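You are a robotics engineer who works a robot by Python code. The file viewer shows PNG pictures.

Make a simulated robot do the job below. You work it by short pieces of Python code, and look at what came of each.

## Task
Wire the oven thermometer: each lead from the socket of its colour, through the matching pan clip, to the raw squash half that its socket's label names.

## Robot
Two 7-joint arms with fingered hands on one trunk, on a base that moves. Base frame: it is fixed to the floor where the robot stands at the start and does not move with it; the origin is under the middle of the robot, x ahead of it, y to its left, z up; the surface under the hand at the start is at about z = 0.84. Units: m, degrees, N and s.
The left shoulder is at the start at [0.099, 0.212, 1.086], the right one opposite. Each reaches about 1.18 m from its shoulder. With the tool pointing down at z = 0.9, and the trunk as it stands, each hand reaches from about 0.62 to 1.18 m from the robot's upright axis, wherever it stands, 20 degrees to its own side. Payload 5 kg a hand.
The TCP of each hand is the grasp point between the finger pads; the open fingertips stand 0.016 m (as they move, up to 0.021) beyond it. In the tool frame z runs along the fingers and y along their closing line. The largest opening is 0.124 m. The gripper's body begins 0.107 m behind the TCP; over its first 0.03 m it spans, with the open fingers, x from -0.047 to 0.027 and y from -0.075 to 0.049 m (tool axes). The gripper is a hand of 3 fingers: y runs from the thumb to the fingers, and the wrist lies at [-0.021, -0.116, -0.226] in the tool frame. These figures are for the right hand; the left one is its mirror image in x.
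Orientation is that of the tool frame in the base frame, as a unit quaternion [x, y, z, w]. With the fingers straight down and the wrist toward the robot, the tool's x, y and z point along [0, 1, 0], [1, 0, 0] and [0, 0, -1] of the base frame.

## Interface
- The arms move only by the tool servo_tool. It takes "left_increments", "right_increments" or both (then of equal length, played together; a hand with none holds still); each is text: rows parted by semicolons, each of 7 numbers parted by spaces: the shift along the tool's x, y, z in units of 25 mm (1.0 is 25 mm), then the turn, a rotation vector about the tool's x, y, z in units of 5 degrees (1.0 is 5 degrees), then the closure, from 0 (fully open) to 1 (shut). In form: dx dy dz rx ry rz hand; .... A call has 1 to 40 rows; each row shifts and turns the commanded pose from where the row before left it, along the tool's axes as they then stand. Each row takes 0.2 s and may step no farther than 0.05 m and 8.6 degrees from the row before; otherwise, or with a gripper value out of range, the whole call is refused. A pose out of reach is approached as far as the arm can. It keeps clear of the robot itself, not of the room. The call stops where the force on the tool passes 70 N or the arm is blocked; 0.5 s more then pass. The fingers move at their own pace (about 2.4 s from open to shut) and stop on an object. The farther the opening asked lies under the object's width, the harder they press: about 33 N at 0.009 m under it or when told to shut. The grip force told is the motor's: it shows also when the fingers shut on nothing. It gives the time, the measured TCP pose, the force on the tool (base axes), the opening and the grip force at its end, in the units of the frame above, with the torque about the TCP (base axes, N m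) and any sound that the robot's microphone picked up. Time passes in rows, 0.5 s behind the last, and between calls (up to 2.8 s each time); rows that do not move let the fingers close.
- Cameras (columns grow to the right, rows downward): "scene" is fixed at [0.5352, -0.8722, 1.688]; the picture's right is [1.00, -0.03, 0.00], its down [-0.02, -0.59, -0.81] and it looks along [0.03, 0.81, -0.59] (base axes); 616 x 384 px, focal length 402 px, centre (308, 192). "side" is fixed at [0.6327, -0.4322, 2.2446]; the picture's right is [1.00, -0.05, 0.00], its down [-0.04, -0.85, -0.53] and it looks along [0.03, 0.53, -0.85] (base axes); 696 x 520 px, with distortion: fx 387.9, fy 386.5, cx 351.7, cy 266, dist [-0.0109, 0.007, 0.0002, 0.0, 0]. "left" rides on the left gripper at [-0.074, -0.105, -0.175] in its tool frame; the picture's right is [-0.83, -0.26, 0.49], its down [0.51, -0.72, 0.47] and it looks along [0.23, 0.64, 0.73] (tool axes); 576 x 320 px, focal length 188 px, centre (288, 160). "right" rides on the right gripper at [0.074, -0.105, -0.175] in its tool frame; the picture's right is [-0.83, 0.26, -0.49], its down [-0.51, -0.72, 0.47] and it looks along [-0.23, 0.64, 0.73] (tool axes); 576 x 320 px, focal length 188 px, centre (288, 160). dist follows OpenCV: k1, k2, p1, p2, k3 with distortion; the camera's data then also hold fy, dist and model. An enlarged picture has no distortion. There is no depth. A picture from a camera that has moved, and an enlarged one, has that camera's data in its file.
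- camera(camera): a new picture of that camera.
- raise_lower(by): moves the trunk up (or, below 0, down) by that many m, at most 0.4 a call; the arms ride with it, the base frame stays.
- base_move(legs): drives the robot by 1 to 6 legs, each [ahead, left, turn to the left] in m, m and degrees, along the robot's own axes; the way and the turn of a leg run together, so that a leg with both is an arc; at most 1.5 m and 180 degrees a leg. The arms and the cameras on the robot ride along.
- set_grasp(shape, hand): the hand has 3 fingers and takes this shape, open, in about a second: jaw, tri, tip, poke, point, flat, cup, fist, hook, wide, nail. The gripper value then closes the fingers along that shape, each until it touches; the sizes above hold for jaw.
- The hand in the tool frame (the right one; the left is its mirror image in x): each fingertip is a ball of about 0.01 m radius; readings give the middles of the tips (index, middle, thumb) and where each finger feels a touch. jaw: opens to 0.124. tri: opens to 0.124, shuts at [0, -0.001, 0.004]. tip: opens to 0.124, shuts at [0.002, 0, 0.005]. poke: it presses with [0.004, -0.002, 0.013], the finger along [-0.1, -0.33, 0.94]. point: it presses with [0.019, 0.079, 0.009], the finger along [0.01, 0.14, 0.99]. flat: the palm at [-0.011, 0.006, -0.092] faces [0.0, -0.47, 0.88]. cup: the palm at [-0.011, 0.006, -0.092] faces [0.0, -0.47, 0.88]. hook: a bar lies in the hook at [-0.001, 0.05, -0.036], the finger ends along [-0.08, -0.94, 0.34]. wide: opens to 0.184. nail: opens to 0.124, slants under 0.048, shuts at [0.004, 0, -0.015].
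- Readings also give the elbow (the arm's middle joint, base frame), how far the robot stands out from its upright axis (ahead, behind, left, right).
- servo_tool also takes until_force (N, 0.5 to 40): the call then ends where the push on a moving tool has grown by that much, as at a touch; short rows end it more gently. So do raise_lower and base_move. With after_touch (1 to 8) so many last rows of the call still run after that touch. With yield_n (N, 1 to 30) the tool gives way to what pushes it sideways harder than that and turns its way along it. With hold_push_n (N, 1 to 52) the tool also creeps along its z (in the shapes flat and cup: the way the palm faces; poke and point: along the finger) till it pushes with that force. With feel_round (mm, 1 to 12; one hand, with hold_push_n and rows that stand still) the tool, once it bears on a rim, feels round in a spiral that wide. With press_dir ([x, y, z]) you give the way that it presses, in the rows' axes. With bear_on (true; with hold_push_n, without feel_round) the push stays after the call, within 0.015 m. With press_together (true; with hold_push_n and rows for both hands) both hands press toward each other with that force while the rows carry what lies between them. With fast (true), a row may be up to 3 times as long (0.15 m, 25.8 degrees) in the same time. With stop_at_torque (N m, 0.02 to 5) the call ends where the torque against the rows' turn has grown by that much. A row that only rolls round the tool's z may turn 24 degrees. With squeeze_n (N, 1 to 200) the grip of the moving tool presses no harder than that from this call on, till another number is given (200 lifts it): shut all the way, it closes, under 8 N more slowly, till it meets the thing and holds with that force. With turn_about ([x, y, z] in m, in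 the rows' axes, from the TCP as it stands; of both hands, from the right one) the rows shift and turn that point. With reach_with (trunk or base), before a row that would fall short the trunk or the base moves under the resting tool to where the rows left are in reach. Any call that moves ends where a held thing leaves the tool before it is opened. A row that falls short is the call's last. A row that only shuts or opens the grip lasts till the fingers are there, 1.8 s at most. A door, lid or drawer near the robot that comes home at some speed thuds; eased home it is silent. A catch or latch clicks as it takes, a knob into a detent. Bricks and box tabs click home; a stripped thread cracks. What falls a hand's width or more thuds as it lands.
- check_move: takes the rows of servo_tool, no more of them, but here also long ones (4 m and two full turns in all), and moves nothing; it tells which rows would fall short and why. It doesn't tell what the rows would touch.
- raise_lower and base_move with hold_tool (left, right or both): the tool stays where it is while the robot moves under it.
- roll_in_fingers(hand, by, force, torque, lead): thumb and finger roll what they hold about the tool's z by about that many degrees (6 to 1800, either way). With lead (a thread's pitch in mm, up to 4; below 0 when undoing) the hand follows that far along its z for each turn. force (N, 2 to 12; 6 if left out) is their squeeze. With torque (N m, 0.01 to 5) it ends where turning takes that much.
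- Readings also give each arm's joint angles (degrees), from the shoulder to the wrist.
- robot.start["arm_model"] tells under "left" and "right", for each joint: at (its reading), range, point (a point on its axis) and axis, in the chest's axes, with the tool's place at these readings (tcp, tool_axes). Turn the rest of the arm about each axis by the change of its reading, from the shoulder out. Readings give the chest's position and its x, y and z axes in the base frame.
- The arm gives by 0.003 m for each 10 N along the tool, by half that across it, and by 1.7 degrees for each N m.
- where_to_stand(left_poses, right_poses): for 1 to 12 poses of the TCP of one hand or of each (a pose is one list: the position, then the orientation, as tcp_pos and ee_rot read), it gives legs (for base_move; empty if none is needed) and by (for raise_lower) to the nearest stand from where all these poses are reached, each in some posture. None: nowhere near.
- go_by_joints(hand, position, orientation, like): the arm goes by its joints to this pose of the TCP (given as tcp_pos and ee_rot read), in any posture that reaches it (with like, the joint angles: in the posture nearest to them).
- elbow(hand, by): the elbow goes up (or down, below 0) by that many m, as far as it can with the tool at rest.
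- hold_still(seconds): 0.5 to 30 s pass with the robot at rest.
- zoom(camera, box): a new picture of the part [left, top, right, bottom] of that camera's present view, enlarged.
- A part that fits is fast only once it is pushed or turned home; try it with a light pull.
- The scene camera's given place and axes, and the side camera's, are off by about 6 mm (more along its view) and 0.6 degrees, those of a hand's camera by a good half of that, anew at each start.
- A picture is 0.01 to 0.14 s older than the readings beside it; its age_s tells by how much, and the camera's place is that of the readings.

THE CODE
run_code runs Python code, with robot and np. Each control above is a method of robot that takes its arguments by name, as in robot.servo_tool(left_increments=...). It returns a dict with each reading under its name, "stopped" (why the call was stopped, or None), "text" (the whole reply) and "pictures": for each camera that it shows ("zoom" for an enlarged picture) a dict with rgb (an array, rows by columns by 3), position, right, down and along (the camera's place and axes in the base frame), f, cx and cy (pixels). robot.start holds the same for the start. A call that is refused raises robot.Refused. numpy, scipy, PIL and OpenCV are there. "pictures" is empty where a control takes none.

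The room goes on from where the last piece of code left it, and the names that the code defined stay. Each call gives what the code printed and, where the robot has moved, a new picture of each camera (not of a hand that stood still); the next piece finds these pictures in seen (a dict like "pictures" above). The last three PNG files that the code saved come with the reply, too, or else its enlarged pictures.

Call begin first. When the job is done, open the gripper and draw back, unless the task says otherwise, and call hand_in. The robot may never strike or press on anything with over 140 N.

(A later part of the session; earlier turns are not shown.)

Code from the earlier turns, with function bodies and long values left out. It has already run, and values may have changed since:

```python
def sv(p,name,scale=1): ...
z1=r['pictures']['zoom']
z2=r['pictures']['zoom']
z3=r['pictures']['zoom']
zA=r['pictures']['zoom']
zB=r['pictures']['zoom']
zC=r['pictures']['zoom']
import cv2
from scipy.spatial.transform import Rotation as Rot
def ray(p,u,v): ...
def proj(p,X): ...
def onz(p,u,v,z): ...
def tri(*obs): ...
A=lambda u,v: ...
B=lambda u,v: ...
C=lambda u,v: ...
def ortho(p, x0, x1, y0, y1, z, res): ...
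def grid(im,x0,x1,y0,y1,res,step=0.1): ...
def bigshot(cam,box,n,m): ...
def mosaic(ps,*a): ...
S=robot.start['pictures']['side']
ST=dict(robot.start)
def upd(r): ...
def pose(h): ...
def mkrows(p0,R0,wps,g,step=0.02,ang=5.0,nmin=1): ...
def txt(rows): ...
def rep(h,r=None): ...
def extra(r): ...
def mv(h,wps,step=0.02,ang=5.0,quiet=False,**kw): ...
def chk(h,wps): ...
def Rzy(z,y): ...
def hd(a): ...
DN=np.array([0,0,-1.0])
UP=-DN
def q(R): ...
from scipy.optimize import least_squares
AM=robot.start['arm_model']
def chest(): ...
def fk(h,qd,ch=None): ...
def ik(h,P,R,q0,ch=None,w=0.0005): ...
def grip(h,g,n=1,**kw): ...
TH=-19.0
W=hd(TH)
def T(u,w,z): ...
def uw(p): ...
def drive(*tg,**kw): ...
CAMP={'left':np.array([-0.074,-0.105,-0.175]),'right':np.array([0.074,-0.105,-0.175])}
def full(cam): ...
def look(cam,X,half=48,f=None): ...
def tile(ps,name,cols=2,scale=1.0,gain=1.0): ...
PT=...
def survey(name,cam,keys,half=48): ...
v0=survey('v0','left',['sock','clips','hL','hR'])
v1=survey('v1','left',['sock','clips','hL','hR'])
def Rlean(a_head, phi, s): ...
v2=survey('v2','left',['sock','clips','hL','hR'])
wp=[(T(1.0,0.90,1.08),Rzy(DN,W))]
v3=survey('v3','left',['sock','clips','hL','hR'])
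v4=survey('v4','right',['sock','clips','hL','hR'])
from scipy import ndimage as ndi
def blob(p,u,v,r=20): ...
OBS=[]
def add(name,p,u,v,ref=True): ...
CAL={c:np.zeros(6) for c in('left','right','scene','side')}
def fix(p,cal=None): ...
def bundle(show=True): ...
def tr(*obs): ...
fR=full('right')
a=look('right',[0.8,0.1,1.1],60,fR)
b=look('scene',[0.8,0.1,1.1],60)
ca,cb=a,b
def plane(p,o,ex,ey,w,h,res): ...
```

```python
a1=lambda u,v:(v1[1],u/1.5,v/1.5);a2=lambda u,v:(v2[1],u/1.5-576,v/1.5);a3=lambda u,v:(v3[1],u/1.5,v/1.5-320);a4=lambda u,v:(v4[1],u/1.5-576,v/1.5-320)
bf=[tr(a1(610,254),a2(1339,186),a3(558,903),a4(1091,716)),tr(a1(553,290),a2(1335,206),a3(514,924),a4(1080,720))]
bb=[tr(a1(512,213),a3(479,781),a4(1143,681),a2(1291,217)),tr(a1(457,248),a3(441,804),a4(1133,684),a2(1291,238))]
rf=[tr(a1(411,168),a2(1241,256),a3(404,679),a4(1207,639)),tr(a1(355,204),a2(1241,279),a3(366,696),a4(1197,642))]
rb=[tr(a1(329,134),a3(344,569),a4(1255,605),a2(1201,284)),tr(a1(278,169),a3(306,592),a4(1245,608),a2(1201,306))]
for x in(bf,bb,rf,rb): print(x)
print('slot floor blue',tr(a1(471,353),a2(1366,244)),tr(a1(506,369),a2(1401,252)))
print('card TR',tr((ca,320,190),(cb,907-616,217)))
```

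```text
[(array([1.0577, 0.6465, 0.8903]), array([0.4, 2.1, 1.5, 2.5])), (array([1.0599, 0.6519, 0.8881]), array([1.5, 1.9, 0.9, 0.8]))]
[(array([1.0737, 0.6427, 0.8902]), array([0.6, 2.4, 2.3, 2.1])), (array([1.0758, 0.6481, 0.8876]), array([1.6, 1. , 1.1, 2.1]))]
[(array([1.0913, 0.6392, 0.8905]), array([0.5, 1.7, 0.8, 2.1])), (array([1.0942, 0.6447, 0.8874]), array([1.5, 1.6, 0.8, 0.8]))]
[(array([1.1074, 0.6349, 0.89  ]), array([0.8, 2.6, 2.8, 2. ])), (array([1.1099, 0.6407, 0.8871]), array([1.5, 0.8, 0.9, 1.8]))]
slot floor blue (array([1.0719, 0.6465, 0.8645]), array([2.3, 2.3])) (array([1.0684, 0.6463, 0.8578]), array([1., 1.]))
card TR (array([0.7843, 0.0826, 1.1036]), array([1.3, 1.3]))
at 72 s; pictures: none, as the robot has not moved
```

```python
PT['cB']=np.array([1.0668,0.6473,0.878]);PT['cR']=np.array([1.1007,0.640,0.878])
CTL=np.array([0.924,0.482,1.104]);CTR=np.array([0.784,0.083,1.104])
cbo=-W*0.15-UP*0.26
card=np.array([CTL+(CTR-CTL)*s+cbo*t for s in np.linspace(0,1,43) for t in np.linspace(0,1,16)])
print(uw(CTL),uw(CTR),{k:uw(v) for k,v in PT.items()})
def segd(P,a,b):
    t=np.clip((P-a)@(b-a)/((b-a)@(b-a)),0,1);return np.linalg.norm(P-(a+t[:,None]*(b-a)),axis=1).min()
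def clear(h,P,R,el):
    wr=P+R@np.array([0.021 if h=='left' else -0.021,-0.116,-0.226]);cam=P+R@CAMP[h]
    d=(el-wr)/np.linalg.norm(el-wr)
    c=min(segd(card,wr+d*0.1,el)-0.07,segd(card,wr,wr+d*0.1)-0.055,segd(card,P+R@np.array([0,0,-0.09]),wr)-0.055,segd(card,cam,wr)-0.03)
    wall=1.09-max(wr@W+0.06,el@W+0.08,cam@W+0.03,(P+R@np.array([0,0.06,-0.06]))@W+0.02)
    return c,wall
def mkchest(u,w,head,by):
    cx=np.interp(by,[0,0.2,0.288],[0.081,0.04,0.02]);cz=1.097+by*0.966;pit=np.interp(by,[0,0.2,0.288],[36.2,23.3,17.5])
    Rz=Rot.from_euler('z',head,degrees=True).as_matrix()
    return T(u,w,0)+Rz@np.array([cx,0,cz]),Rz@Rot.from_euler('y',pit,degrees=True).as_matrix()
def elbows(h,P,R,ch):
    sh=ch[0]+ch[1]@np.array(AM[h]['point'][1]);wr=P+R@np.array([0.021 if h=='left' else -0.021,-0.116,-0.226])
    L1=0.479;L2=0.443;D=np.linalg.norm(wr-sh)
    if D>L1+L2-0.01: return None,D
    n=(wr-sh)/D;a=(L1**2-L2**2+D*D)/(2*D);r=np.sqrt(L1**2-a*a)
    e1=UP-n*n[2];e1/=np.linalg.norm(e1);e2=np.cross(e1,n)*(1 if h=='left' else -1)
    return [sh+n*a+r*(e1*np.cos(np.radians(s))+e2*np.sin(np.radians(s))) for s in(30,60,90)],D
def Rins(yhead,th,s):
    # axis a = s*x*sin(th)+z*cos(th) points down; tool y at heading yhead
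    y=hd(yhead);hh=hd(yhead+90)
    return Rzy(DN*np.cos(np.radians(th))-s*hh*np.sin(np.radians(th)),y)
for u,w,by in((0.72,0.1,0.2),(0.72,0.2,0.288),(0.85,0.2,0.288),(1.0,0.2,0.288)):
  ch=mkchest(u,w,TH,by)
  for th in(45,35):
    for k in('hR','hL'):
      out=[]
      for yaw in(20,45,70):
        R=Rins(TH+yaw,th,-1);P=PT[k]+UP*0.025
        es,D=elbows('right',P,R,ch)
        out.append((yaw,round(D,2),None if es is None else [round(clear('right',P,R,e)[0],3) for e in es],None if es is None else round(clear('right',P,R,es[0])[1],2)))
      print(u,w,by,th,k,str(out).replace('np.float64',''))
```

```text
[0.7566 0.7167 1.104 ] [0.3337 0.7143 1.104 ] {'sR': array([1.1095, 0.8081, 0.8789]), 'sB': array([1.054 , 0.8302, 0.8786]), 'cB': array([0.9594, 0.7979, 0.878 ]), 'cR': array([0.9635, 0.8324, 0.878 ]), 'hL': array([0.8414, 0.9025, 0.9026]), 'hR': array([0.695 , 0.9167, 0.9029]), 'sock': array([1.0748, 0.8176, 0.874 ]), 'clips': array([0.9585, 0.8148, 0.875 ])}
0.72 0.1 0.2 45 hR [(20, (0.74), [(0.028), (-0.002), (-0.057)], (0.08)), (45, (0.83), [(0.058), (0.02), (-0.039)], (0.07)), (70, (0.91), [(0.027), (0.005), (-0.025)], (-0.01))]
0.72 0.1 0.2 45 hL [(20, (0.74), [(0.024), (0.002), (-0.053)], (0.1)), (45, (0.82), [(0.057), (0.025), (-0.036)], (0.09)), (70, (0.91), [(0.022), (0.004), (-0.025)], (0.0))]
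0.72 0.1 0.2 35 hR [(20, (0.72), [(0.039), (0.015), (-0.037)], (0.09)), (45, (0.8), [(0.073), (0.039), (-0.022)], (0.09)), (70, (0.88), [(0.071), (0.039), (-0.01)], (0.02))]
0.72 0.1 0.2 35 hL [(20, (0.73), [(0.033), (0.016), (-0.033)], (0.1)), (45, (0.8), [(0.07), (0.042), (-0.019)], (0.1)), (70, (0.88), [(0.066), (0.038), (-0.009)], (0.03))]
0.72 0.2 0.288 45 hR [(20, (0.69), [(0.053), (0.026), (-0.034)], (0.08)), (45, (0.78), [(0.103), (0.064), (-0.007)], (0.07)), (70, (0.86), [(0.118), (0.079), (0.015)], (-0.01))]
0.72 0.2 0.288 45 hL [(20, (0.69), [(0.047), (0.031), (-0.024)], (0.1)), (45, (0.78), [(0.102), (0.072), (0.002)], (0.09)), (70, (0.86), [(0.115), (0.082), (0.02)], (0.0))]
0.72 0.2 0.288 35 hR [(20, (0.67), [(0.061), (0.039), (-0.015)], (0.09)), (45, (0.75), [(0.11), (0.077), (0.008)], (0.09)), (70, (0.82), [(0.137), (0.098), (0.027)], (0.02))]
0.72 0.2 0.288 35 hL [(20, (0.68), [(0.056), (0.039), (-0.006)], (0.1)), (45, (0.75), [(0.105), (0.083), (0.017)], (0.1)), (70, (0.83), [(0.133), (0.102), (0.034)], (0.03))]
0.85 0.2 0.288 45 hR [(20, (0.71), [(0.044), (0.011), (-0.044)], (0.08)), (45, (0.79), [(0.092), (0.049), (-0.016)], (0.07)), (70, (0.86), [(0.108), (0.067), (0.008)], (-0.01))]
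0.85 0.2 0.288 45 hL [(20, (0.68), [(0.043), (0.019), (-0.038)], (0.1)), (45, (0.76), [(0.097), (0.061), (-0.01)], (0.09)), (70, (0.84), [(0.119), (0.079), (0.013)], (0.0))]
0.85 0.2 0.288 35 hR [(20, (0.69), [(0.054), (0.026), (-0.024)], (0.09)), (45, (0.76), [(0.101), (0.063), (-0.002)], (0.09)), (70, (0.83), [(0.129), (0.086), (0.019)], (0.02))]
0.85 0.2 0.288 35 hL [(20, (0.66), [(0.053), (0.03), (-0.019)], (0.1)), (45, (0.74), [(0.102), (0.072), (0.005)], (0.1)), (70, (0.81), [(0.135), (0.097), (0.025)], (0.03))]
1.0 0.2 0.288 45 hR [(20, (0.76), [(0.031), (-0.003), (-0.05)], (0.08)), (45, (0.83), [(0.072), (0.032), (-0.022)], (0.07)), (70, (0.89), [(0.077), (0.046), (0.005)], (-0.01))]
1.0 0.2 0.288 45 hL [(20, (0.7), [(0.033), (0.002), (-0.05)], (0.1)), (45, (0.78), [(0.085), (0.044), (-0.021)], (0.09)), (70, (0.85), [(0.108), (0.066), (0.004)], (0.0))]
1.0 0.2 0.288 35 hR [(20, (0.73), [(0.043), (0.014), (-0.03)], (0.09)), (45, (0.8), [(0.086), (0.047), (-0.007)], (0.09)), (70, (0.86), [(0.108), (0.068), (0.014)], (0.02))]
1.0 0.2 0.288 35 hL [(20, (0.67), [(0.045), (0.017), (-0.029)], (0.1)), (45, (0.75), [(0.093), (0.057), (-0.006)], (0.1)), (70, (0.81), [(0.125), (0.083), (0.015)], (0.03))]
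at 72 s; pictures: none, as the robot has not moved
```

```python
mv('left',[(T(1.12,0.68,1.12),Rzy(DN,W))])
r=upd(robot.raise_lower(by=0.085));extra(r)
b=T(0.76,0.2,0);drive((b[0],b[1],TH))
print(ST['chest position'],ST['chest axes'])
def cl(h):
    P,R=pose(h);c=clear(h,P,R,np.array(ST[h+'_elbow']));print(h,'card/wall clearance',np.round(c,3));return c
rep('left');rep('right');cl('left');cl('right')
RI=Rins(TH+40,45,-1)
wp=[(PT['hR']+UP*0.3,RI),(PT['hR']+UP*0.07,RI)]
print(chk('right',wp)['text'])
```

```text
left joints allow a turn about the tool's z of: [210.0, -50.0]
left p [1.0073 0.838  1.1205] z [-0.003  0.    -1.   ] y [ 0.944 -0.329 -0.003] F [-0.1, -0.8, 0.1] gap 0.1161 gf 0.1 elbow [0.6484, 1.2482, 1.2653] q [67.1, 86.3, -33.5, 126.5, 70.4, -71.6, 41.2]
[0.437, 0.6474, -19.0] None [0.7, 0.26, 0.761, 0.688]
[0.4269, 0.6519, 1.3762] [[0.9355, -0.3235, -0.142], [0.3268, 0.9451, -0.0002], [0.1343, -0.0463, 0.9899]]
left p [1.1329 0.8513 1.2059] z [-0.006  0.001 -1.   ] y [ 0.948 -0.317 -0.006] F [0.0, -0.3, -0.1] gap 0.1161 gf 0.0 elbow [0.7753, 1.2396, 1.2896] q [49.0, 74.9, -26.3, 119.9, 65.3, -79.6, 36.8]
right p [0.9251 0.1539 1.4677] z [-0.004 -0.001 -1.   ] y [ 0.945 -0.327 -0.004] F [-0.4, 0.0, 0.0] gap 0.1132 gf 0.0 elbow [0.5259, -0.0094, 1.4035] q [99.4, 55.9, -48.9, 107.5, -105.6, 105.2, -137.6]
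left card/wall clearance [0.411 0.216]
right card/wall clearance [0.336 0.185]
right hand would fall short: row 3 (row 3: joint 7 at its end (1 is at the shoulder); short by 0.148 m and 1.0 degrees; another posture of the arm reaches the last pose; with reach_with the robot looks for a place from which the rows are in reach)
right fingertips at the last pose, as now bent (base frame): [[1.152, 0.387, 0.97], [1.106, 0.311, 1.004], [1.025, 0.335, 0.971]]
at 82 s; pictures: scene, right, left, side
```

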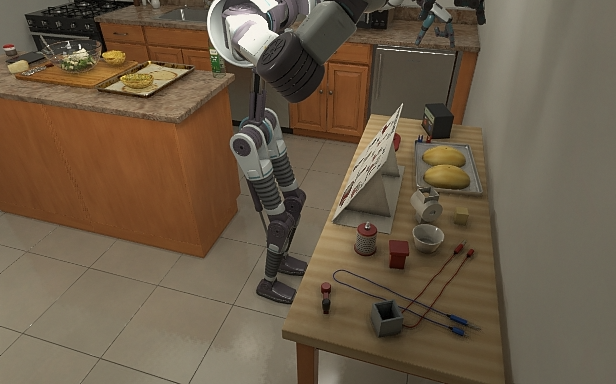

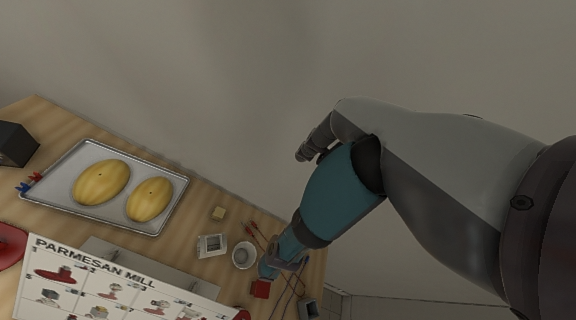

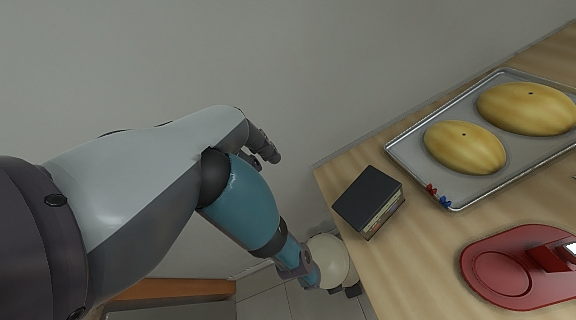

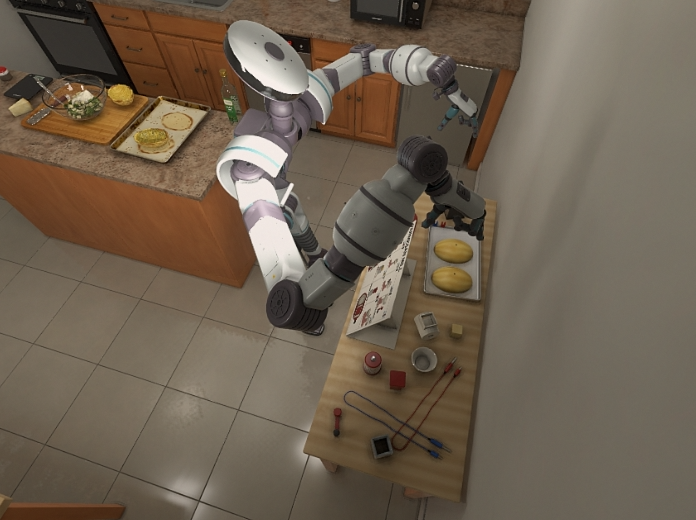

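```python
P=T(0.33,0.62,1.28);R=Rzy(DN,W)
print(chk('right',[(P,R)])['text'])
mv('right',[(P,R)])
qn=np.array(ST['right_joint angles']);like=qn.copy();like[4]+=180;like[5]*=-1;like[6]+=180
print(fk('right',like)[:2])
try:
    r=upd(robot.go_by_joints(hand='right',position=[float(x) for x in P+UP*0.04],orientation=q(R),like=[float(x) for x in like]));extra(r);rep('right',r)
except robot.Refused as e: print('refused',e)
print(chk('right',wp)['text'])
```

```text
every row is in reach
right fingertips at the last pose, as now bent (base frame): [[0.755, 0.09, 1.274], [0.684, 0.099, 1.336], [0.625, 0.134, 1.277]]
right joints allow a turn about the tool's z of: [50.0, -20.0]
right p [0.6915 0.1105 1.28  ] z [-0.004 -0.001 -1.   ] y [ 0.945 -0.327 -0.004] F [-0.2, 0.0, 0.5] gap 0.1132 gf 0.1 elbow [0.156, 0.0178, 1.4184] q [81.4, 102.7, -54.5, 138.1, -96.0, 71.0, -140.2]
(array([0.693 , 0.1102, 1.2792]), array([[ 0.3256,  0.9454, -0.0024],
       [ 0.9455, -0.3256, -0.0005],
       [-0.0013, -0.0022, -1.    ]]))
right p [0.6936 0.1097 1.3203] z [ 0.006 -0.001 -1.   ] y [ 0.946 -0.323  0.006] F [0.4, -0.5, 0.2] gap 0.1132 gf 0.0 elbow [0.1672, 0.0177, 1.4208] q [79.2, 101.0, -46.6, 135.8, 88.2, -75.3, 38.7]
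every row is in reach
right fingertips at the last pose, as now bent (base frame): [[1.151, 0.386, 0.967], [1.105, 0.31, 1.002], [1.024, 0.334, 0.97]]
at 94 s; pictures: scene, right, side
```

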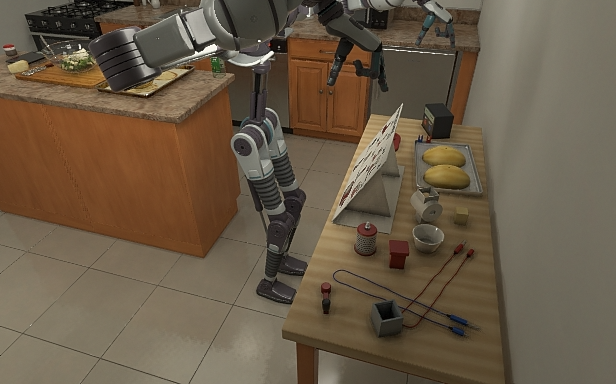

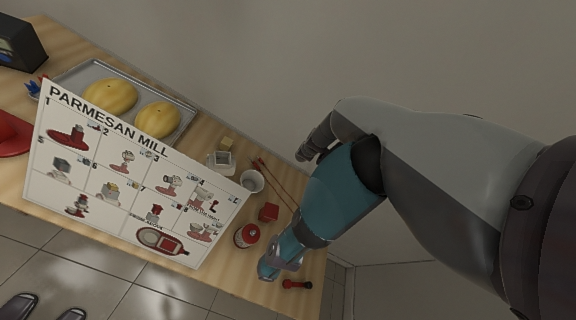

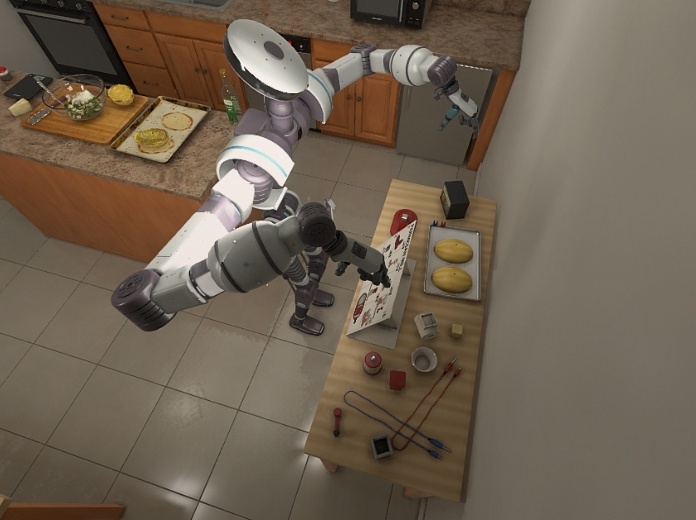

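```python
mv('right',[(T(0.6,0.88,1.32),RI)]);cl('right')
v5=survey('v5','right',['sock','clips','hL','hR'])
mv('right',[(PT['hR']+UP*0.25,RI)]);c=cl('right')
if c[0]>0.12:
    mv('right',[(PT['hR']+UP*0.16,RI)]);c=cl('right')
v6=survey('v6','right',['sock','clips','hL','hR'])
tile(v5,'a.png');tile(v6,'b.png')
```

```text
right joints allow a turn about the tool's z of: [150.0, -90.0]
right p [1.0282 0.2806 1.3173] z [-0.258  0.658 -0.707] y [ 0.933  0.359 -0.007] F [0.0, -0.2, 1.0] gap 0.1132 gf 0.0 elbow [0.5811, 0.0174, 1.281] q [78.8, 47.1, -48.4, 87.4, 115.6, -77.7, 12.7]
right card/wall clearance [0.18  0.116]
right joints allow a turn about the tool's z of: [160.0, -90.0]
right p [1.0945 0.359  1.153 ] z [-0.253  0.659 -0.709] y [0.933 0.361 0.003] F [-0.3, -0.2, -0.4] gap 0.1132 gf 0.1 elbow [0.6227, 0.0676, 1.2091] q [70.0, 38.3, -53.8, 83.2, 107.9, -66.6, 6.3]
right card/wall clearance [0.066 0.079]
at 106 s; pictures: scene, right, side, a.png, b.png
```

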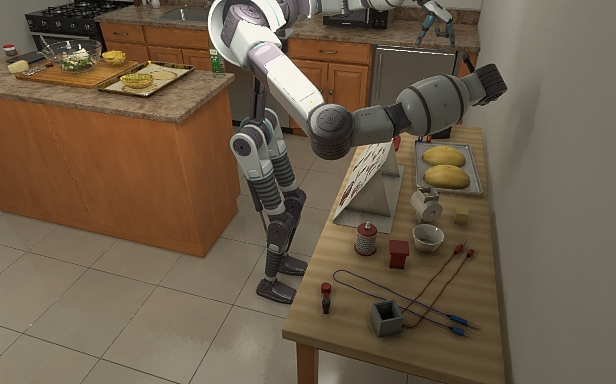

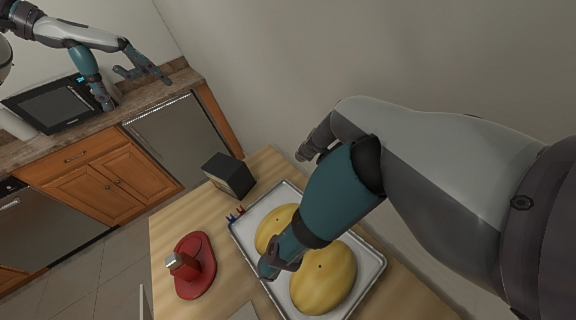

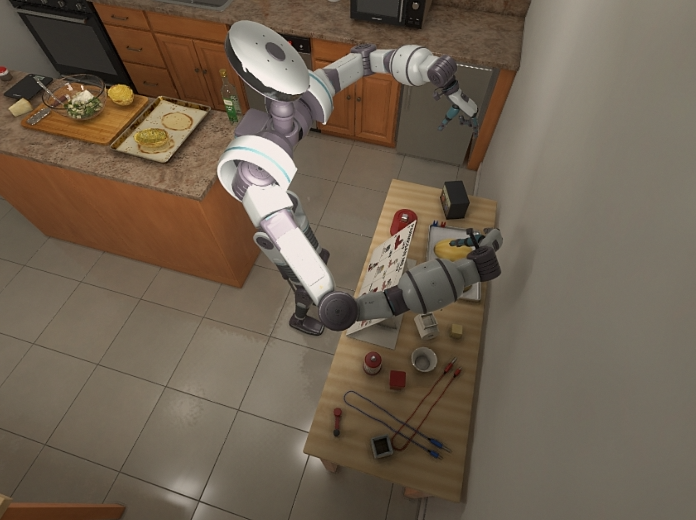

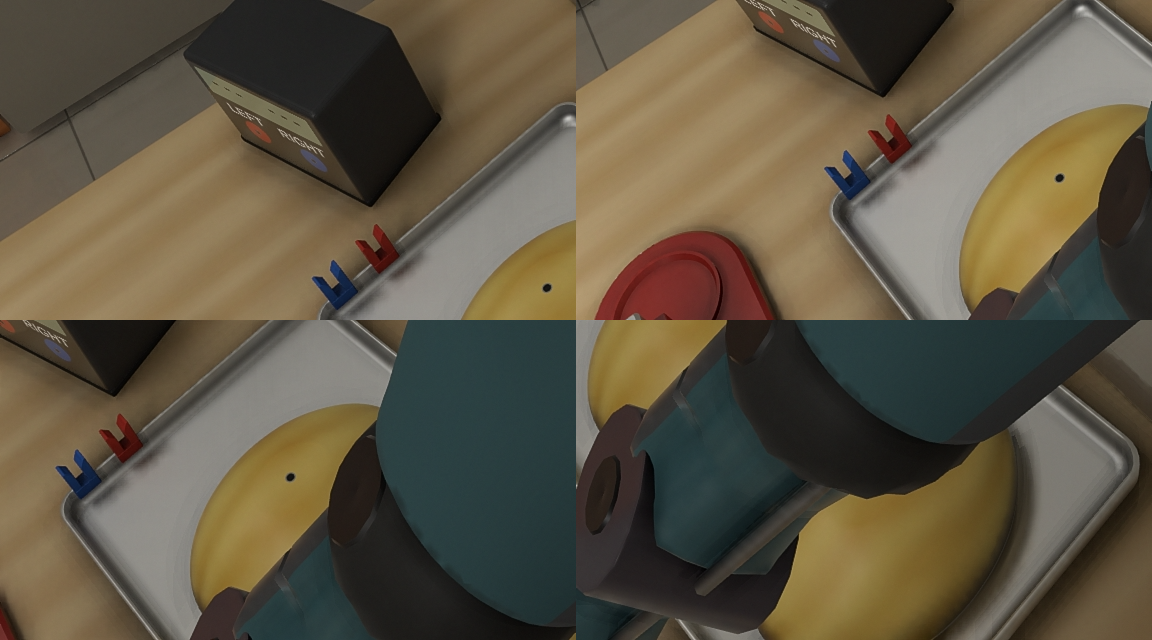

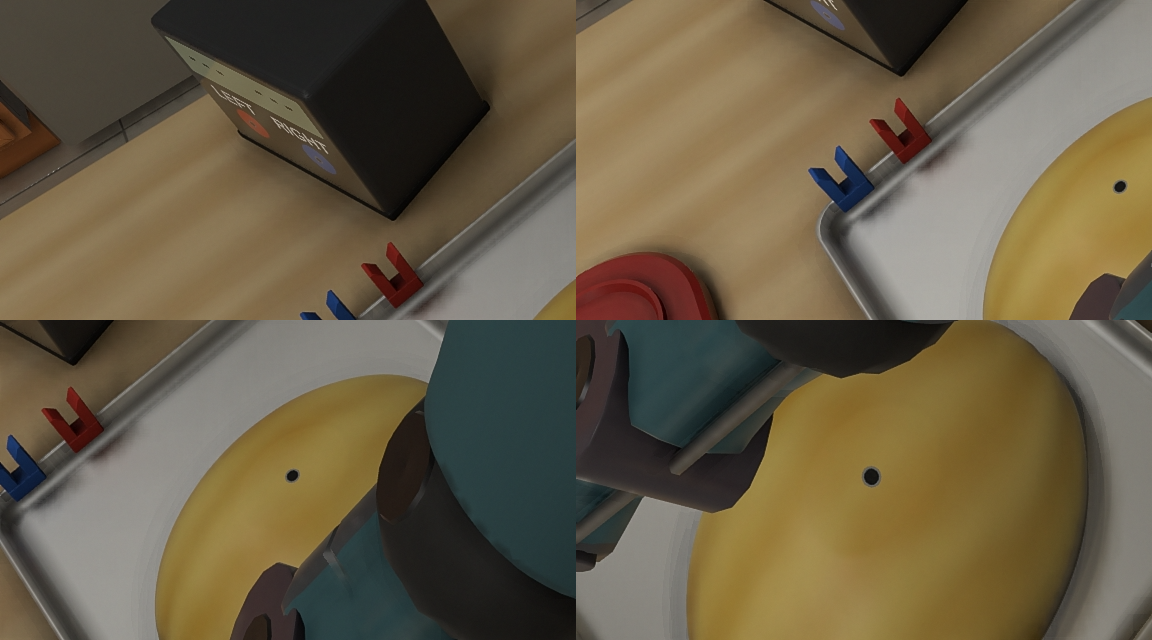

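```python
r=upd(robot.elbow(hand='right',by=0.35));extra(r);rep('right',r);cl('right')
for dz in(0.20,0.15,0.10,0.07):
    if cl('right')[0]<0.06: break
    mv('right',[(PT['hR']+UP*dz,RI)])
cl('right')
v7=survey('v7','right',['sock','clips','hL','hR'])
tile(v7,'a.png')
```

```text
right hand out of reach, approached as far as the arm can: row 1
right p [1.0932 0.3583 1.1537] z [-0.252  0.661 -0.706] y [0.933 0.36  0.003] F [0.5, 0.0, -0.3] gap 0.1132 gf 0.1 elbow [0.6411, 0.0494, 1.4378] q [110.5, 40.5, -119.0, 83.3, 162.5, -42.3, -22.8]
right card/wall clearance [0.194 0.08 ]
right card/wall clearance [0.194 0.08 ]
right joints allow a turn about the tool's z of: [170.0, -90.0]
right p [1.0935 0.3601 1.1003] z [-0.252  0.661 -0.706] y [0.933 0.36  0.003] F [-0.5, 0.0, 0.4] gap 0.1132 gf 0.0 elbow [0.6414, 0.044, 1.3779] q [100.6, 41.6, -109.9, 81.7, 153.0, -42.6, -20.0]
right card/wall clearance [0.142 0.08 ]
right joints allow a turn about the tool's z of: [170.0, -90.0]
right p [1.0922 0.3586 1.0533] z [-0.255  0.662 -0.705] y [ 0.935  0.354 -0.007] F [0.6, -0.2, -0.9] gap 0.1132 gf 0.0 elbow [0.6347, 0.0454, 1.3184] q [90.5, 42.0, -99.7, 79.8, 142.9, -44.1, -16.4]
right card/wall clearance [0.092 0.08 ]
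right joints allow a turn about the tool's z of: [170.0, -80.0]
right p [1.0935 0.3571 1.0043] z [-0.254  0.659 -0.708] y [0.932 0.361 0.002] F [0.6, 0.0, 0.6] gap 0.1132 gf 0.0 elbow [0.6412, 0.0531, 1.2742] q [83.4, 40.7, -94.0, 76.6, 138.9, -45.1, -18.8]
right card/wall clearance [0.048 0.079]
right card/wall clearance [0.048 0.079]
at 116 s; pictures: scene, right, side, a.png
```

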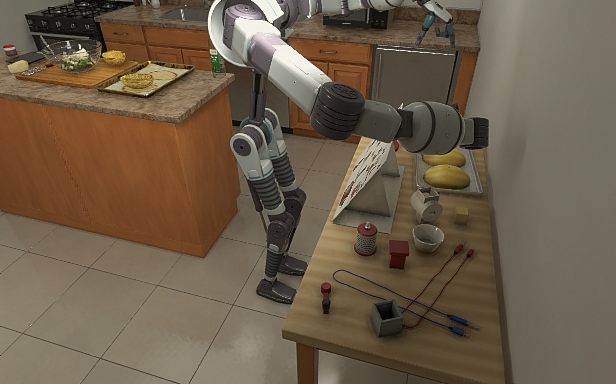

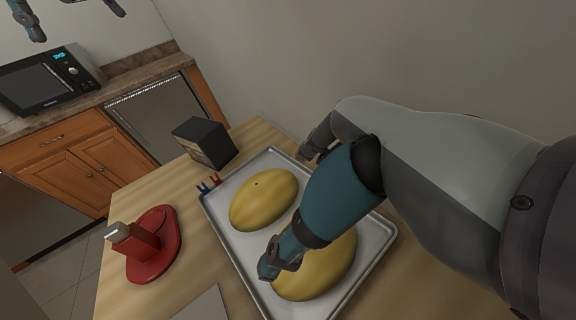

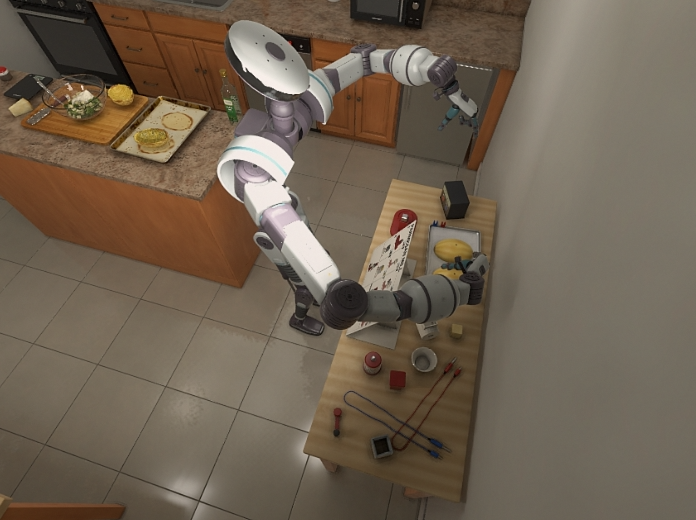

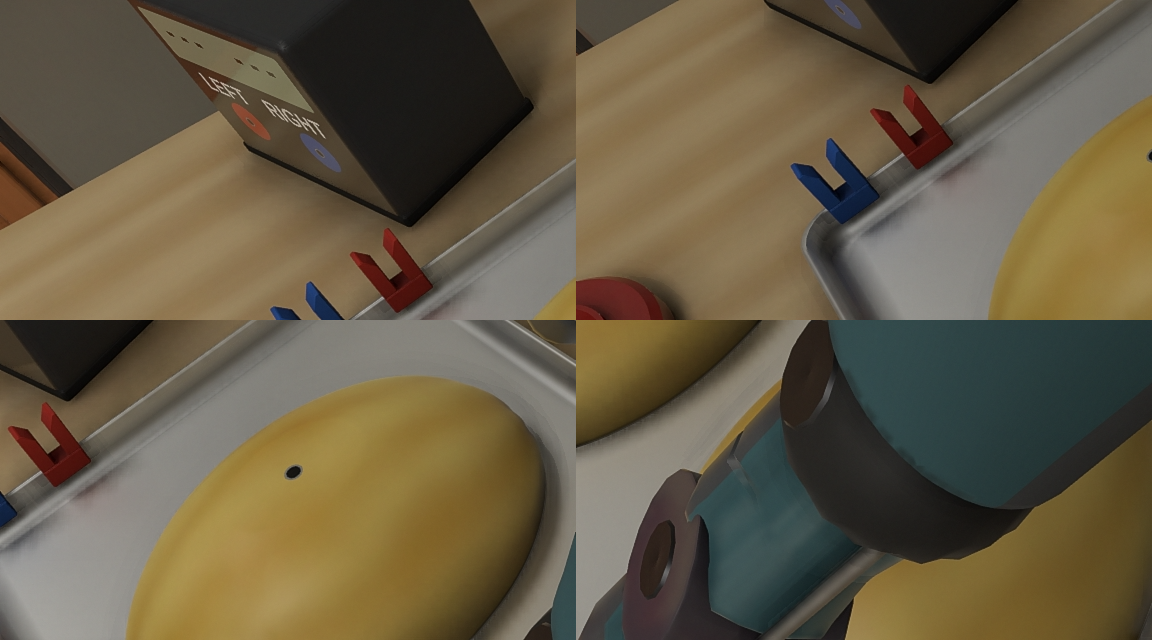

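```python
r=upd(robot.elbow(hand='right',by=0.3));extra(r);rep('right',r);cl('right')
mv('right',[(PT['hR']+UP*0.075,RI)]);cl('right')
add('sR',v5[0],257,131,False);add('sB',v5[0],313,160,False);add('hL',v5[2],290,157)
add('sR',v6[0],253,124,False);add('sB',v6[0],319,159,False);add('hL',v6[2],292,155);add('hR',v6[3],295,156)
add('sR',v7[0],250,121,False);add('sB',v7[0],320,152,False);add('hL',v7[2],293,152)
bundle()
```

```text
right hand out of reach, approached as far as the arm can: row 1
right p [1.0933 0.3581 1.0038] z [-0.253  0.66  -0.708] y [0.933 0.359 0.001] F [0.2, -0.7, 0.5] gap 0.1132 gf 0.0 elbow [0.6603, 0.0599, 1.3417] q [95.5, 38.3, -114.9, 76.6, 161.4, -39.8, -32.3]
right card/wall clearance [0.081 0.08 ]
right joints allow a turn about the tool's z of: [170.0, -80.0]
right p [1.0938 0.357  0.9773] z [-0.254  0.659 -0.708] y [0.932 0.361 0.002] F [0.2, -0.8, -0.2] gap 0.1132 gf 0.1 elbow [0.6555, 0.0621, 1.3084] q [90.1, 38.5, -109.1, 74.9, 155.5, -40.6, -30.4]
right card/wall clearance [0.055 0.079]
left [-2.  -2.5  2.1] [0.13 0.07 0.05] +- [1.2 0.9 1.4]
right [-2.1  2.5  3.2] [-0.13  0.07 -0.26] +- [1.4 1.5 1.2]
scene [-0.6  0.3 -0.5] [ 0.34 -0.02  0.01] +- [4.3 3.9 4.6]
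side [ 1.1 -0.2 -0.8] [ 0.06  0.14 -0.22] +- [4.6 4.1 4.1]
hL [1.1277 0.5013 0.9013] [0.7 0.9 1.6]
hR [1.0935 0.3581 0.9017] [0.7 1.  1.7]
sB [1.1285 0.7257 0.8772] [0.6 0.8 1.6]
sR [1.1256 0.7854 0.8774] [0.6 0.8 1.6]
sR left [0.9 0.1]; sB left [0.8 0.4]; hL left [0.4 1. ]; hR left [0.7 1. ]; sR left [ 0.1 -0.1]; sB left [ 0.1 -0. ]; hL left [0.4 0. ]; sR left [0.1 0.3]; sB left [0.1 0.3]; hL left [-0.3 -0.1]; hR left [-0.9 -1.4]; sR left [-0.  -0.2]; sB left [-0.1 -0.3]; hL left [-0.5 -0.1]; hR left [-0.7 -0.3]; sB right [-0.3  0.7]; hL right [0.1 0.5]; hR right [0.5 0.5]; sR scene [-0.1  0. ]; sB scene [ 0.2 -0.1]; hL scene [-0. -0.]; hR scene [-0.   0.1]; sR side [-0.1 -0. ]; sB side [-0.  0.]; hL side [0.2 0. ]; hR side [-0. -0.]; sR right [0.8 0.4]; sB right [0.4 0.2]; hL right [0.  0.1]; sR right [-0.7 -1.2]; sB right [-0.5 -0.4]; hL right [-0.2 -0.3]; hR right [-0.4 -0. ]; sR right [ 0.3 -0.2]; sB right [0.2 0.2]; hL right [0.2 0.2];
at 121 s; pictures: scene, right, side
```

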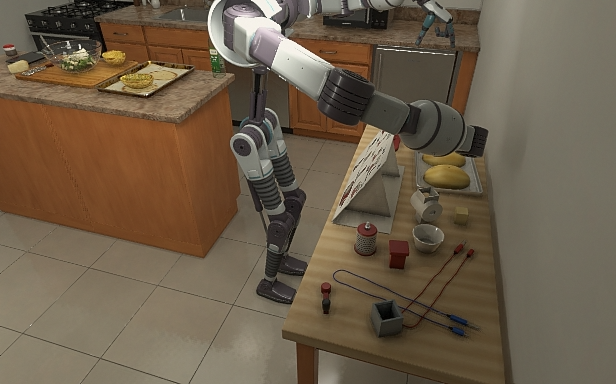

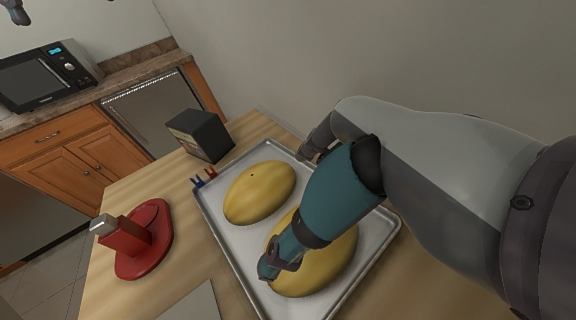

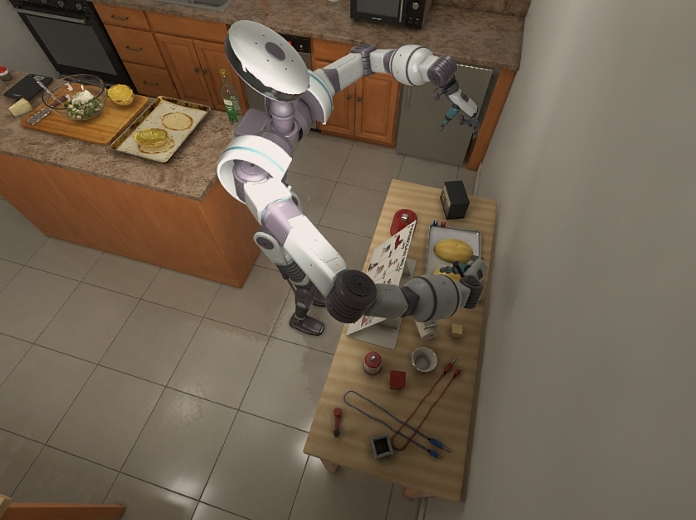

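```python
mv('right',[(PT['hR']+UP*0.2,RI),(PT['hR']+UP*0.4-W*0.03,RI)]);cl('right')
mv('right',[(T(0.45,0.80,1.36),Rzy(DN,W))]);cl('right')
def mkchest(u,w,head,by):
    cx=np.interp(by,[0,0.2,0.285],[0.081,0.04,-0.011]);cz=np.interp(by,[0,0.2,0.285],[1.097,1.29,1.376]);pit=np.interp(by,[0,0.2,0.285],[36.2,23.3,8.2])
    Rz=Rot.from_euler('z',head,degrees=True).as_matrix()
    return T(u,w,0)+Rz@np.array([cx,0,cz]),Rz@Rot.from_euler('y',pit,degrees=True).as_matrix()
def ik2(h,P,R,ch,el,q0=(70,60,-50,100,80,-60,40)):
    rg=np.array(AM[h]['range'])
    def f(qd):
        p,Rr,pts=fk(h,qd,ch)
        return np.r_[(p-P)*10,Rot.from_matrix(R.T@Rr).as_rotvec()*2,(pts[3]-el)*0.5]
    s=least_squares(f,np.array(q0,float),max_nfev=40)
    x=s.x;return x,np.linalg.norm(s.fun[:6]),np.minimum(x-rg[:,0],rg[:,1]-x).min(),fk(h,x,ch)[2][3]
def test(tag,h,P,R,st):
    ch=mkchest(*st);es,D=elbows(h,P,R,ch)
    if es is None: print(tag,st,'too far',round(D,2));return
    for e in es[1:]:
        x,err,m,el=ik2(h,P,R,ch,e)
        print(tag,st,'D %.2f'%D,x.round(0),'err %.3f margin %.0f'%(err,m),'el',uw(el).round(2),'clear',np.round(clear(h,P,R,el),3))
for st in((0.2,0.15,-19,0.2),(0.35,0.2,-40,0.2)):
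    test('Rplug blue','right',np.array([0.915,-0.295,0.85]),Rlean(-28,20,1),st)
    test('Lprobe blue','left',np.array([0.925,-0.262,0.85]),Rlean(-28,45,1),st)
for st in((0.2,0.2,-19,0.2),):
    test('Rplug red','right',np.array([1.04,-0.03,0.85]),Rlean(46,20,1),st)
    test('Lprobe red','left',np.array([1.01,-0.012,0.85]),Rlean(46,45,1),st)
for st in((1.15,0.15,-19,0.285),(1.3,0.15,-35,0.285),(1.3,0.15,-35,0.2)):
    test('Rplug ins','right',PT['sB']-hd(3)*0.016,Rlean(3,20,1),st)
for st in((0.8,0.2,-19,0.285),(0.95,0.22,-35,0.285)):
  for yaw in(-25,-40):
    for k in('hR','hL'): test('Lins %s %d'%(k,yaw),'left',PT[k]+UP*0.025,Rins(TH+yaw,45,1),st)
```

```text
right joints allow a turn about the tool's z of: [150.0, -100.0]
right p [1.0647 0.3703 1.3022] z [-0.252  0.657 -0.711] y [0.933 0.36  0.002] F [-0.8, -1.0, -0.2] gap 0.1132 gf 0.2 elbow [0.599, 0.0236, 1.4325] q [107.9, 46.9, -95.7, 89.5, 139.6, -52.5, 3.1]
right card/wall clearance [0.265 0.111]
right joints allow a turn about the tool's z of: [140.0, -200.0]
right p [0.9034 0.1649 1.36  ] z [-0.003  0.    -1.   ] y [ 0.944 -0.33  -0.003] F [0.4, -0.3, -0.2] gap 0.1132 gf 0.0 elbow [0.3924, -0.0103, 1.5237] q [144.8, 66.0, -117.4, 118.7, 84.7, -72.3, 52.8]
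right card/wall clearance [0.302 0.209]
Rplug blue (0.2, 0.15, -19, 0.2) D 0.73 [ 118.   21. -126.   84.   70.  -88.  175.] err 0.000 margin -3 el [-0.15  0.67  1.3 ] clear [0.2   0.073]
Rplug blue (0.2, 0.15, -19, 0.2) D 0.73 [  98.   27.  -95.   84.   47. -106.  164.] err 0.000 margin 8 el [-0.2   0.63  1.16] clear [0.2   0.073]
Lprobe blue (0.2, 0.15, -19, 0.2) D 0.71 [ 116.   16. -127.   88.    1.  -11.   42.] err 0.000 margin 20 el [0.52 0.68 1.28] clear [-0.009  0.161]
Lprobe blue (0.2, 0.15, -19, 0.2) D 0.71 [ 96.  23. -98.  88.  49. -22. -28.] err 0.000 margin 46 el [0.57 0.64 1.14] clear [-0.065  0.161]
Rplug blue (0.35, 0.2, -40, 0.2) D 0.74 [ 117.   11. -125.   82.   65.  -83.  165.] err 0.000 margin 7 el [-0.1   0.6   1.29] clear [0.192 0.073]
Rplug blue (0.35, 0.2, -40, 0.2) D 0.74 [ 99.  18. -97.  82.  42. -99. 153.] err 0.000 margin 16 el [-0.13  0.56  1.16] clear [0.198 0.073]
Lprobe blue (0.35, 0.2, -40, 0.2) D 0.66 [ 117.   26. -129.   98.    4.  -29.   47.] err 0.000 margin 18 el [0.54 0.81 1.29] clear [0.044 0.161]
Lprobe blue (0.35, 0.2, -40, 0.2) D 0.66 [ 94.  35. -96.  98.  23. -35.   3.] err 0.000 margin 46 el [0.61 0.78 1.14] clear [0.006 0.161]
Rplug red (0.2, 0.2, -19, 0.2) D 0.69 [ 119.   11. -126.   92.   45.  -57.  139.] err 0.000 margin 21 el [-0.08  0.73  1.3 ] clear [0.099 0.031]
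Rplug red (0.2, 0.2, -19, 0.2) D 0.69 [ 99.  19. -99.  92.  33. -71. 119.] err 0.000 margin 42 el [-0.14  0.71  1.16] clear [0.1   0.031]
Lprobe red (0.2, 0.2, -19, 0.2) D 0.62 [ 118.   23. -130.  105.   28.  -77.   68.] err 0.000 margin 17 el [0.57 0.71 1.3 ] clear [-0.018  0.075]
Lprobe red (0.2, 0.2, -19, 0.2) D 0.62 [ 95.  33. -99. 105.  14. -86.  45.] err 0.000 margin 29 el [0.64 0.66 1.14] clear [-0.06   0.075]
Rplug ins (1.15, 0.15, -19, 0.285) D 0.63 [ 100.   22. -131.  104.   49.  -81.  173.] err 0.000 margin -1 el [0.78 0.61 1.36] clear [0.161 0.251]
Rplug ins (1.15, 0.15, -19, 0.285) D 0.63 [  77.   32. -100.  104.   32.  -97.  154.] err 0.000 margin 18 el [0.72 0.55 1.22] clear [0.094 0.251]
Rplug ins (1.3, 0.15, -35, 0.285) D 0.65 [ 100.   21. -130.   99.   43.  -71.  160.] err 0.000 margin 12 el [0.83 0.5  1.36] clear [0.207 0.251]
Rplug ins (1.3, 0.15, -35, 0.285) D 0.65 [ 78.  30. -99.  99.  28. -85. 140.] err 0.000 margin 30 el [0.78 0.43 1.22] clear [0.179 0.251]
Rplug ins (1.3, 0.15, -35, 0.2) D 0.57 [ 124.   24. -129.  112.   47.  -77.  162.] err 0.000 margin 10 el [0.79 0.53 1.34] clear [0.179 0.251]
Rplug ins (1.3, 0.15, -35, 0.2) D 0.57 [ 99.  34. -98. 112.  33. -94. 142.] err 0.000 margin 21 el [0.74 0.47 1.17] clear [0.135 0.251]
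Lins hR -25 (0.8, 0.2, -19, 0.285) D 0.75 [  96.   23. -127.   80.  198.  -10.  -51.] err 0.000 margin -34 el [1.17 0.66 1.34] clear [0.114 0.08 ]
Lins hR -25 (0.8, 0.2, -19, 0.285) D 0.75 [ 77.  30. -94.  80. 108. -21.  18.] err 0.000 margin 53 el [1.22 0.61 1.21] clear [0.114 0.08 ]
Lins hL -25 (0.8, 0.2, -19, 0.285) D 0.73 [  97.   37. -127.   84.  188.  -18.  -49.] err 0.000 margin -24 el [1.28 0.61 1.34] clear [0.199 0.095]
Lins hL -25 (0.8, 0.2, -19, 0.285) D 0.73 [ 73.  43. -88.  84. 120. -28.   1.] err 0.000 margin 44 el [1.31 0.55 1.21] clear [0.199 0.095]
Lins hR -40 (0.8, 0.2, -19, 0.285) D 0.80 [  94.   20. -125.   69.  182.  -30.  -43.] err 0.000 margin -18 el [1.15 0.67 1.32] clear [0.147 0.079]
Lins hR -40 (0.8, 0.2, -19, 0.285) D 0.80 [ 78.  25. -94.  69. 132. -37. -14.] err 0.000 margin 32 el [1.18 0.63 1.21] clear [0.147 0.079]
Lins hL -40 (0.8, 0.2, -19, 0.285) D 0.78 [  95.   33. -125.   74.  178.  -36.  -47.] err 0.000 margin -14 el [1.25 0.62 1.33] clear [0.227 0.094]
Lins hL -40 (0.8, 0.2, -19, 0.285) D 0.78 [ 75.  38. -89.  74. 134. -44. -20.] err 0.000 margin 30 el [1.28 0.57 1.21] clear [0.227 0.094]
Lins hR -25 (0.95, 0.22, -35, 0.285) D 0.72 [  97.   28. -128.   87.  146.    6.    8.] err 0.000 margin 18 el [1.23 0.76 1.34] clear [0.114 0.08 ]
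Lins hR -25 (0.95, 0.22, -35, 0.285) D 0.72 [ 75.  36. -93.  87.  64. -17.  68.] err 0.000 margin 54 el [1.29 0.72 1.21] clear [0.114 0.08 ]
Lins hL -25 (0.95, 0.22, -35, 0.285) D 0.67 [  99.   44. -130.   97.  100.    5.   45.] err 0.000 margin 17 el [1.35 0.72 1.35] clear [0.199 0.095]
Lins hL -25 (0.95, 0.22, -35, 0.285) D 0.67 [ 68.  51. -86.  97.  80. -18.  45.] err 0.000 margin 47 el [1.41 0.66 1.21] clear [0.199 0.095]
Lins hR -40 (0.95, 0.22, -35, 0.285) D 0.76 [  96.   27. -126.   78.  191.  -15.  -46.] err 0.000 margin -27 el [1.21 0.76 1.33] clear [0.147 0.079]
Lins hR -40 (0.95, 0.22, -35, 0.285) D 0.76 [ 76.  33. -92.  78. 116. -24.   8.] err 0.000 margin 48 el [1.26 0.73 1.21] clear [0.147 0.079]
Lins hL -40 (0.95, 0.22, -35, 0.285) D 0.71 [  97.   42. -128.   87.  187.  -18.  -50.] err 0.000 margin -23 el [1.34 0.73 1.34] clear [0.227 0.094]
Lins hL -40 (0.95, 0.22, -35, 0.285) D 0.71 [ 70.  48. -86.  87. 120. -29.  -1.] err 0.000 margin 44 el [1.38 0.67 1.21] clear [0.227 0.094]
at 130 s; pictures: scene, right, side
```

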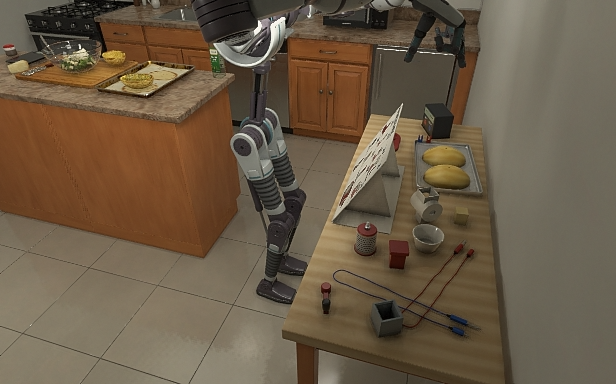

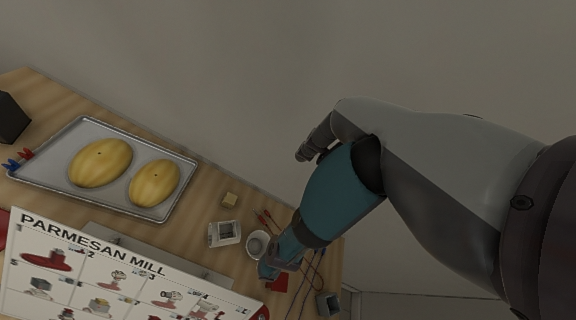

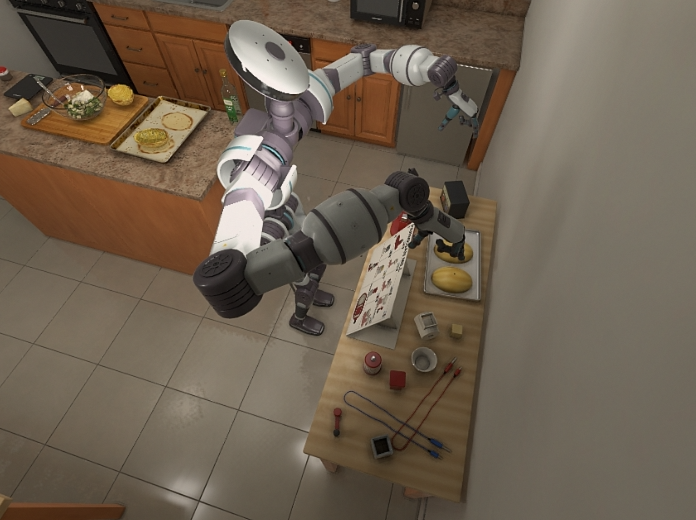

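```python
print(uw(onz(S,125,506,0.75)),uw(onz(S,125,506,0.9)),uw(onz(S,5,498,0.9)),uw(onz(S,125,506,0.45)))
for st in((-0.1,0.15,-19,0.2),(-0.2,0.15,-19,0.2),(-0.2,0.2,0,0.2),(-0.3,0.25,0,0.2),(-0.3,0.3,20,0.2)):
    test('Lprobe blue','left',np.array([0.925,-0.262,0.85]),Rlean(-28,45,1),st)
    test('Lprobe red','left',np.array([1.01,-0.012,0.85]),Rlean(46,45,1),st)
b=T(0.3,0.12,0);drive((b[0],b[1],TH))
mv('right',[(T(-0.15,0.62,1.36),Rzy(DN+hd(-140)*0.5,hd(-140)))])
```

```text
[-0.4047  0.0226  0.75  ] [-0.3844  0.0945  0.9   ] [-0.4655 -0.2604  0.9   ] [-0.4452 -0.1212  0.45  ]
Lprobe blue (-0.1, 0.15, -19, 0.2) D 0.68 [ 118.   45. -130.   94.  197.   -7. -170.] err 0.000 margin -33 el [0.43 0.57 1.29] clear [-0.017  0.161]
Lprobe blue (-0.1, 0.15, -19, 0.2) D 0.68 [ 88.  51. -86.  94.  99. -23. -90.] err 0.000 margin 50 el [0.46 0.51 1.14] clear [-0.046  0.161]
Lprobe red (-0.1, 0.15, -19, 0.2) D 0.65 [ 120.   51. -132.   99.   16.  -52.   54.] err 0.000 margin 15 el [0.47 0.53 1.29] clear [-0.045  0.075]
Lprobe red (-0.1, 0.15, -19, 0.2) D 0.65 [ 83.  58. -81.  99.  13. -58.  26.] err 0.000 margin 45 el [0.5  0.46 1.14] clear [-0.053  0.075]
Lprobe blue (-0.2, 0.15, -19, 0.2) D 0.70 [ 118.   52. -130.   90.  184.  -16. -161.] err 0.000 margin -20 el [0.37 0.53 1.28] clear [0.004 0.161]
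Lprobe blue (-0.2, 0.15, -19, 0.2) D 0.70 [  83.   57.  -79.   90.  115.  -28. -110.] err 0.000 margin 49 el [0.4  0.46 1.14] clear [-0.011  0.161]
Lprobe red (-0.2, 0.15, -19, 0.2) D 0.68 [ 120.   59. -132.   95.   14.  -42.   50.] err 0.000 margin 15 el [0.41 0.48 1.29] clear [-0.021  0.075]
Lprobe red (-0.2, 0.15, -19, 0.2) D 0.68 [ 76.  63. -72.  95.  16. -48.  19.] err 0.000 margin 49 el [0.42 0.41 1.14] clear [-0.028  0.075]
Lprobe blue (-0.2, 0.2, 0, 0.2) D 0.72 [ 116.   31. -127.   87.    3.   17.   21.] err 0.000 margin 20 el [0.37 0.52 1.28] clear [0.006 0.161]
Lprobe blue (-0.2, 0.2, 0, 0.2) D 0.72 [  93.   37.  -92.   87.  117.  -29. -111.] err 0.000 margin 47 el [0.39 0.46 1.14] clear [-0.009  0.161]
Lprobe red (-0.2, 0.2, 0, 0.2) D 0.69 [ 117.   37. -129.   92.   16.  -42.   49.] err 0.000 margin 18 el [0.4  0.48 1.29] clear [-0.019  0.075]
Lprobe red (-0.2, 0.2, 0, 0.2) D 0.69 [ 91.  44. -90.  92.  17. -48.  19.] err 0.000 margin 52 el [0.42 0.41 1.14] clear [-0.027  0.075]
Lprobe blue (-0.3, 0.25, 0, 0.2) D 0.71 [ 117.   41. -128.   89.   -1.   24.   19.] err 0.000 margin 19 el [0.32 0.5  1.28] clear [0.025 0.161]
Lprobe blue (-0.3, 0.25, 0, 0.2) D 0.71 [  90.   47.  -87.   89.  123.  -35. -122.] err 0.000 margin 41 el [0.33 0.43 1.14] clear [0.018 0.161]
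Lprobe red (-0.3, 0.25, 0, 0.2) D 0.69 [ 118.   47. -130.   92.   11.  -34.   47.] err 0.000 margin 17 el [0.35 0.45 1.29] clear [-0.002  0.075]
Lprobe red (-0.3, 0.25, 0, 0.2) D 0.69 [ 86.  54. -83.  92.  20. -40.  11.] err 0.000 margin 52 el [0.35 0.38 1.14] clear [-0.005  0.075]
Lprobe blue (-0.3, 0.3, 20, 0.2) D 0.73 [ 115.   20. -126.   84.   -1.   27.   20.] err 0.000 margin 21 el [0.3  0.49 1.28] clear [0.035 0.161]
Lprobe blue (-0.3, 0.3, 20, 0.2) D 0.73 [  96.   27.  -95.   84.  127.  -37. -126.] err 0.000 margin 37 el [0.31 0.43 1.15] clear [0.029 0.161]
Lprobe red (-0.3, 0.3, 20, 0.2) D 0.72 [ 116.   26. -127.   87.   14.  -31.   45.] err 0.000 margin 20 el [0.32 0.44 1.28] clear [0.005 0.075]
Lprobe red (-0.3, 0.3, 20, 0.2) D 0.72 [ 95.  33. -94.  87.  23. -38.   8.] err 0.000 margin 53 el [0.33 0.38 1.14] clear [0.002 0.075]
[0.2126, 0.2446, -18.6] None [0.675, 0.26, 0.761, 0.724]
right hand out of reach, approached as far as the arm can: row 20 (row 20: joint 3, 6 at its end (1 is at the shoulder); short by 0.006 m and 3.0 degrees) | right joints allow a turn about the tool's z of: [0.0, -250.0]
right p [ 0.5702 -0.3195  1.3583] z [-0.215 -0.302 -0.929] y [-0.336 -0.87   0.361] F [0.4, 0.6, -0.3] gap 0.1132 gf 0.0 elbow [0.2575, -0.3078, 1.6823] q [154.4, 41.0, -145.9, 116.2, 90.8, -115.2, 137.5]
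at 142 s; pictures: scene, right, left, side
```

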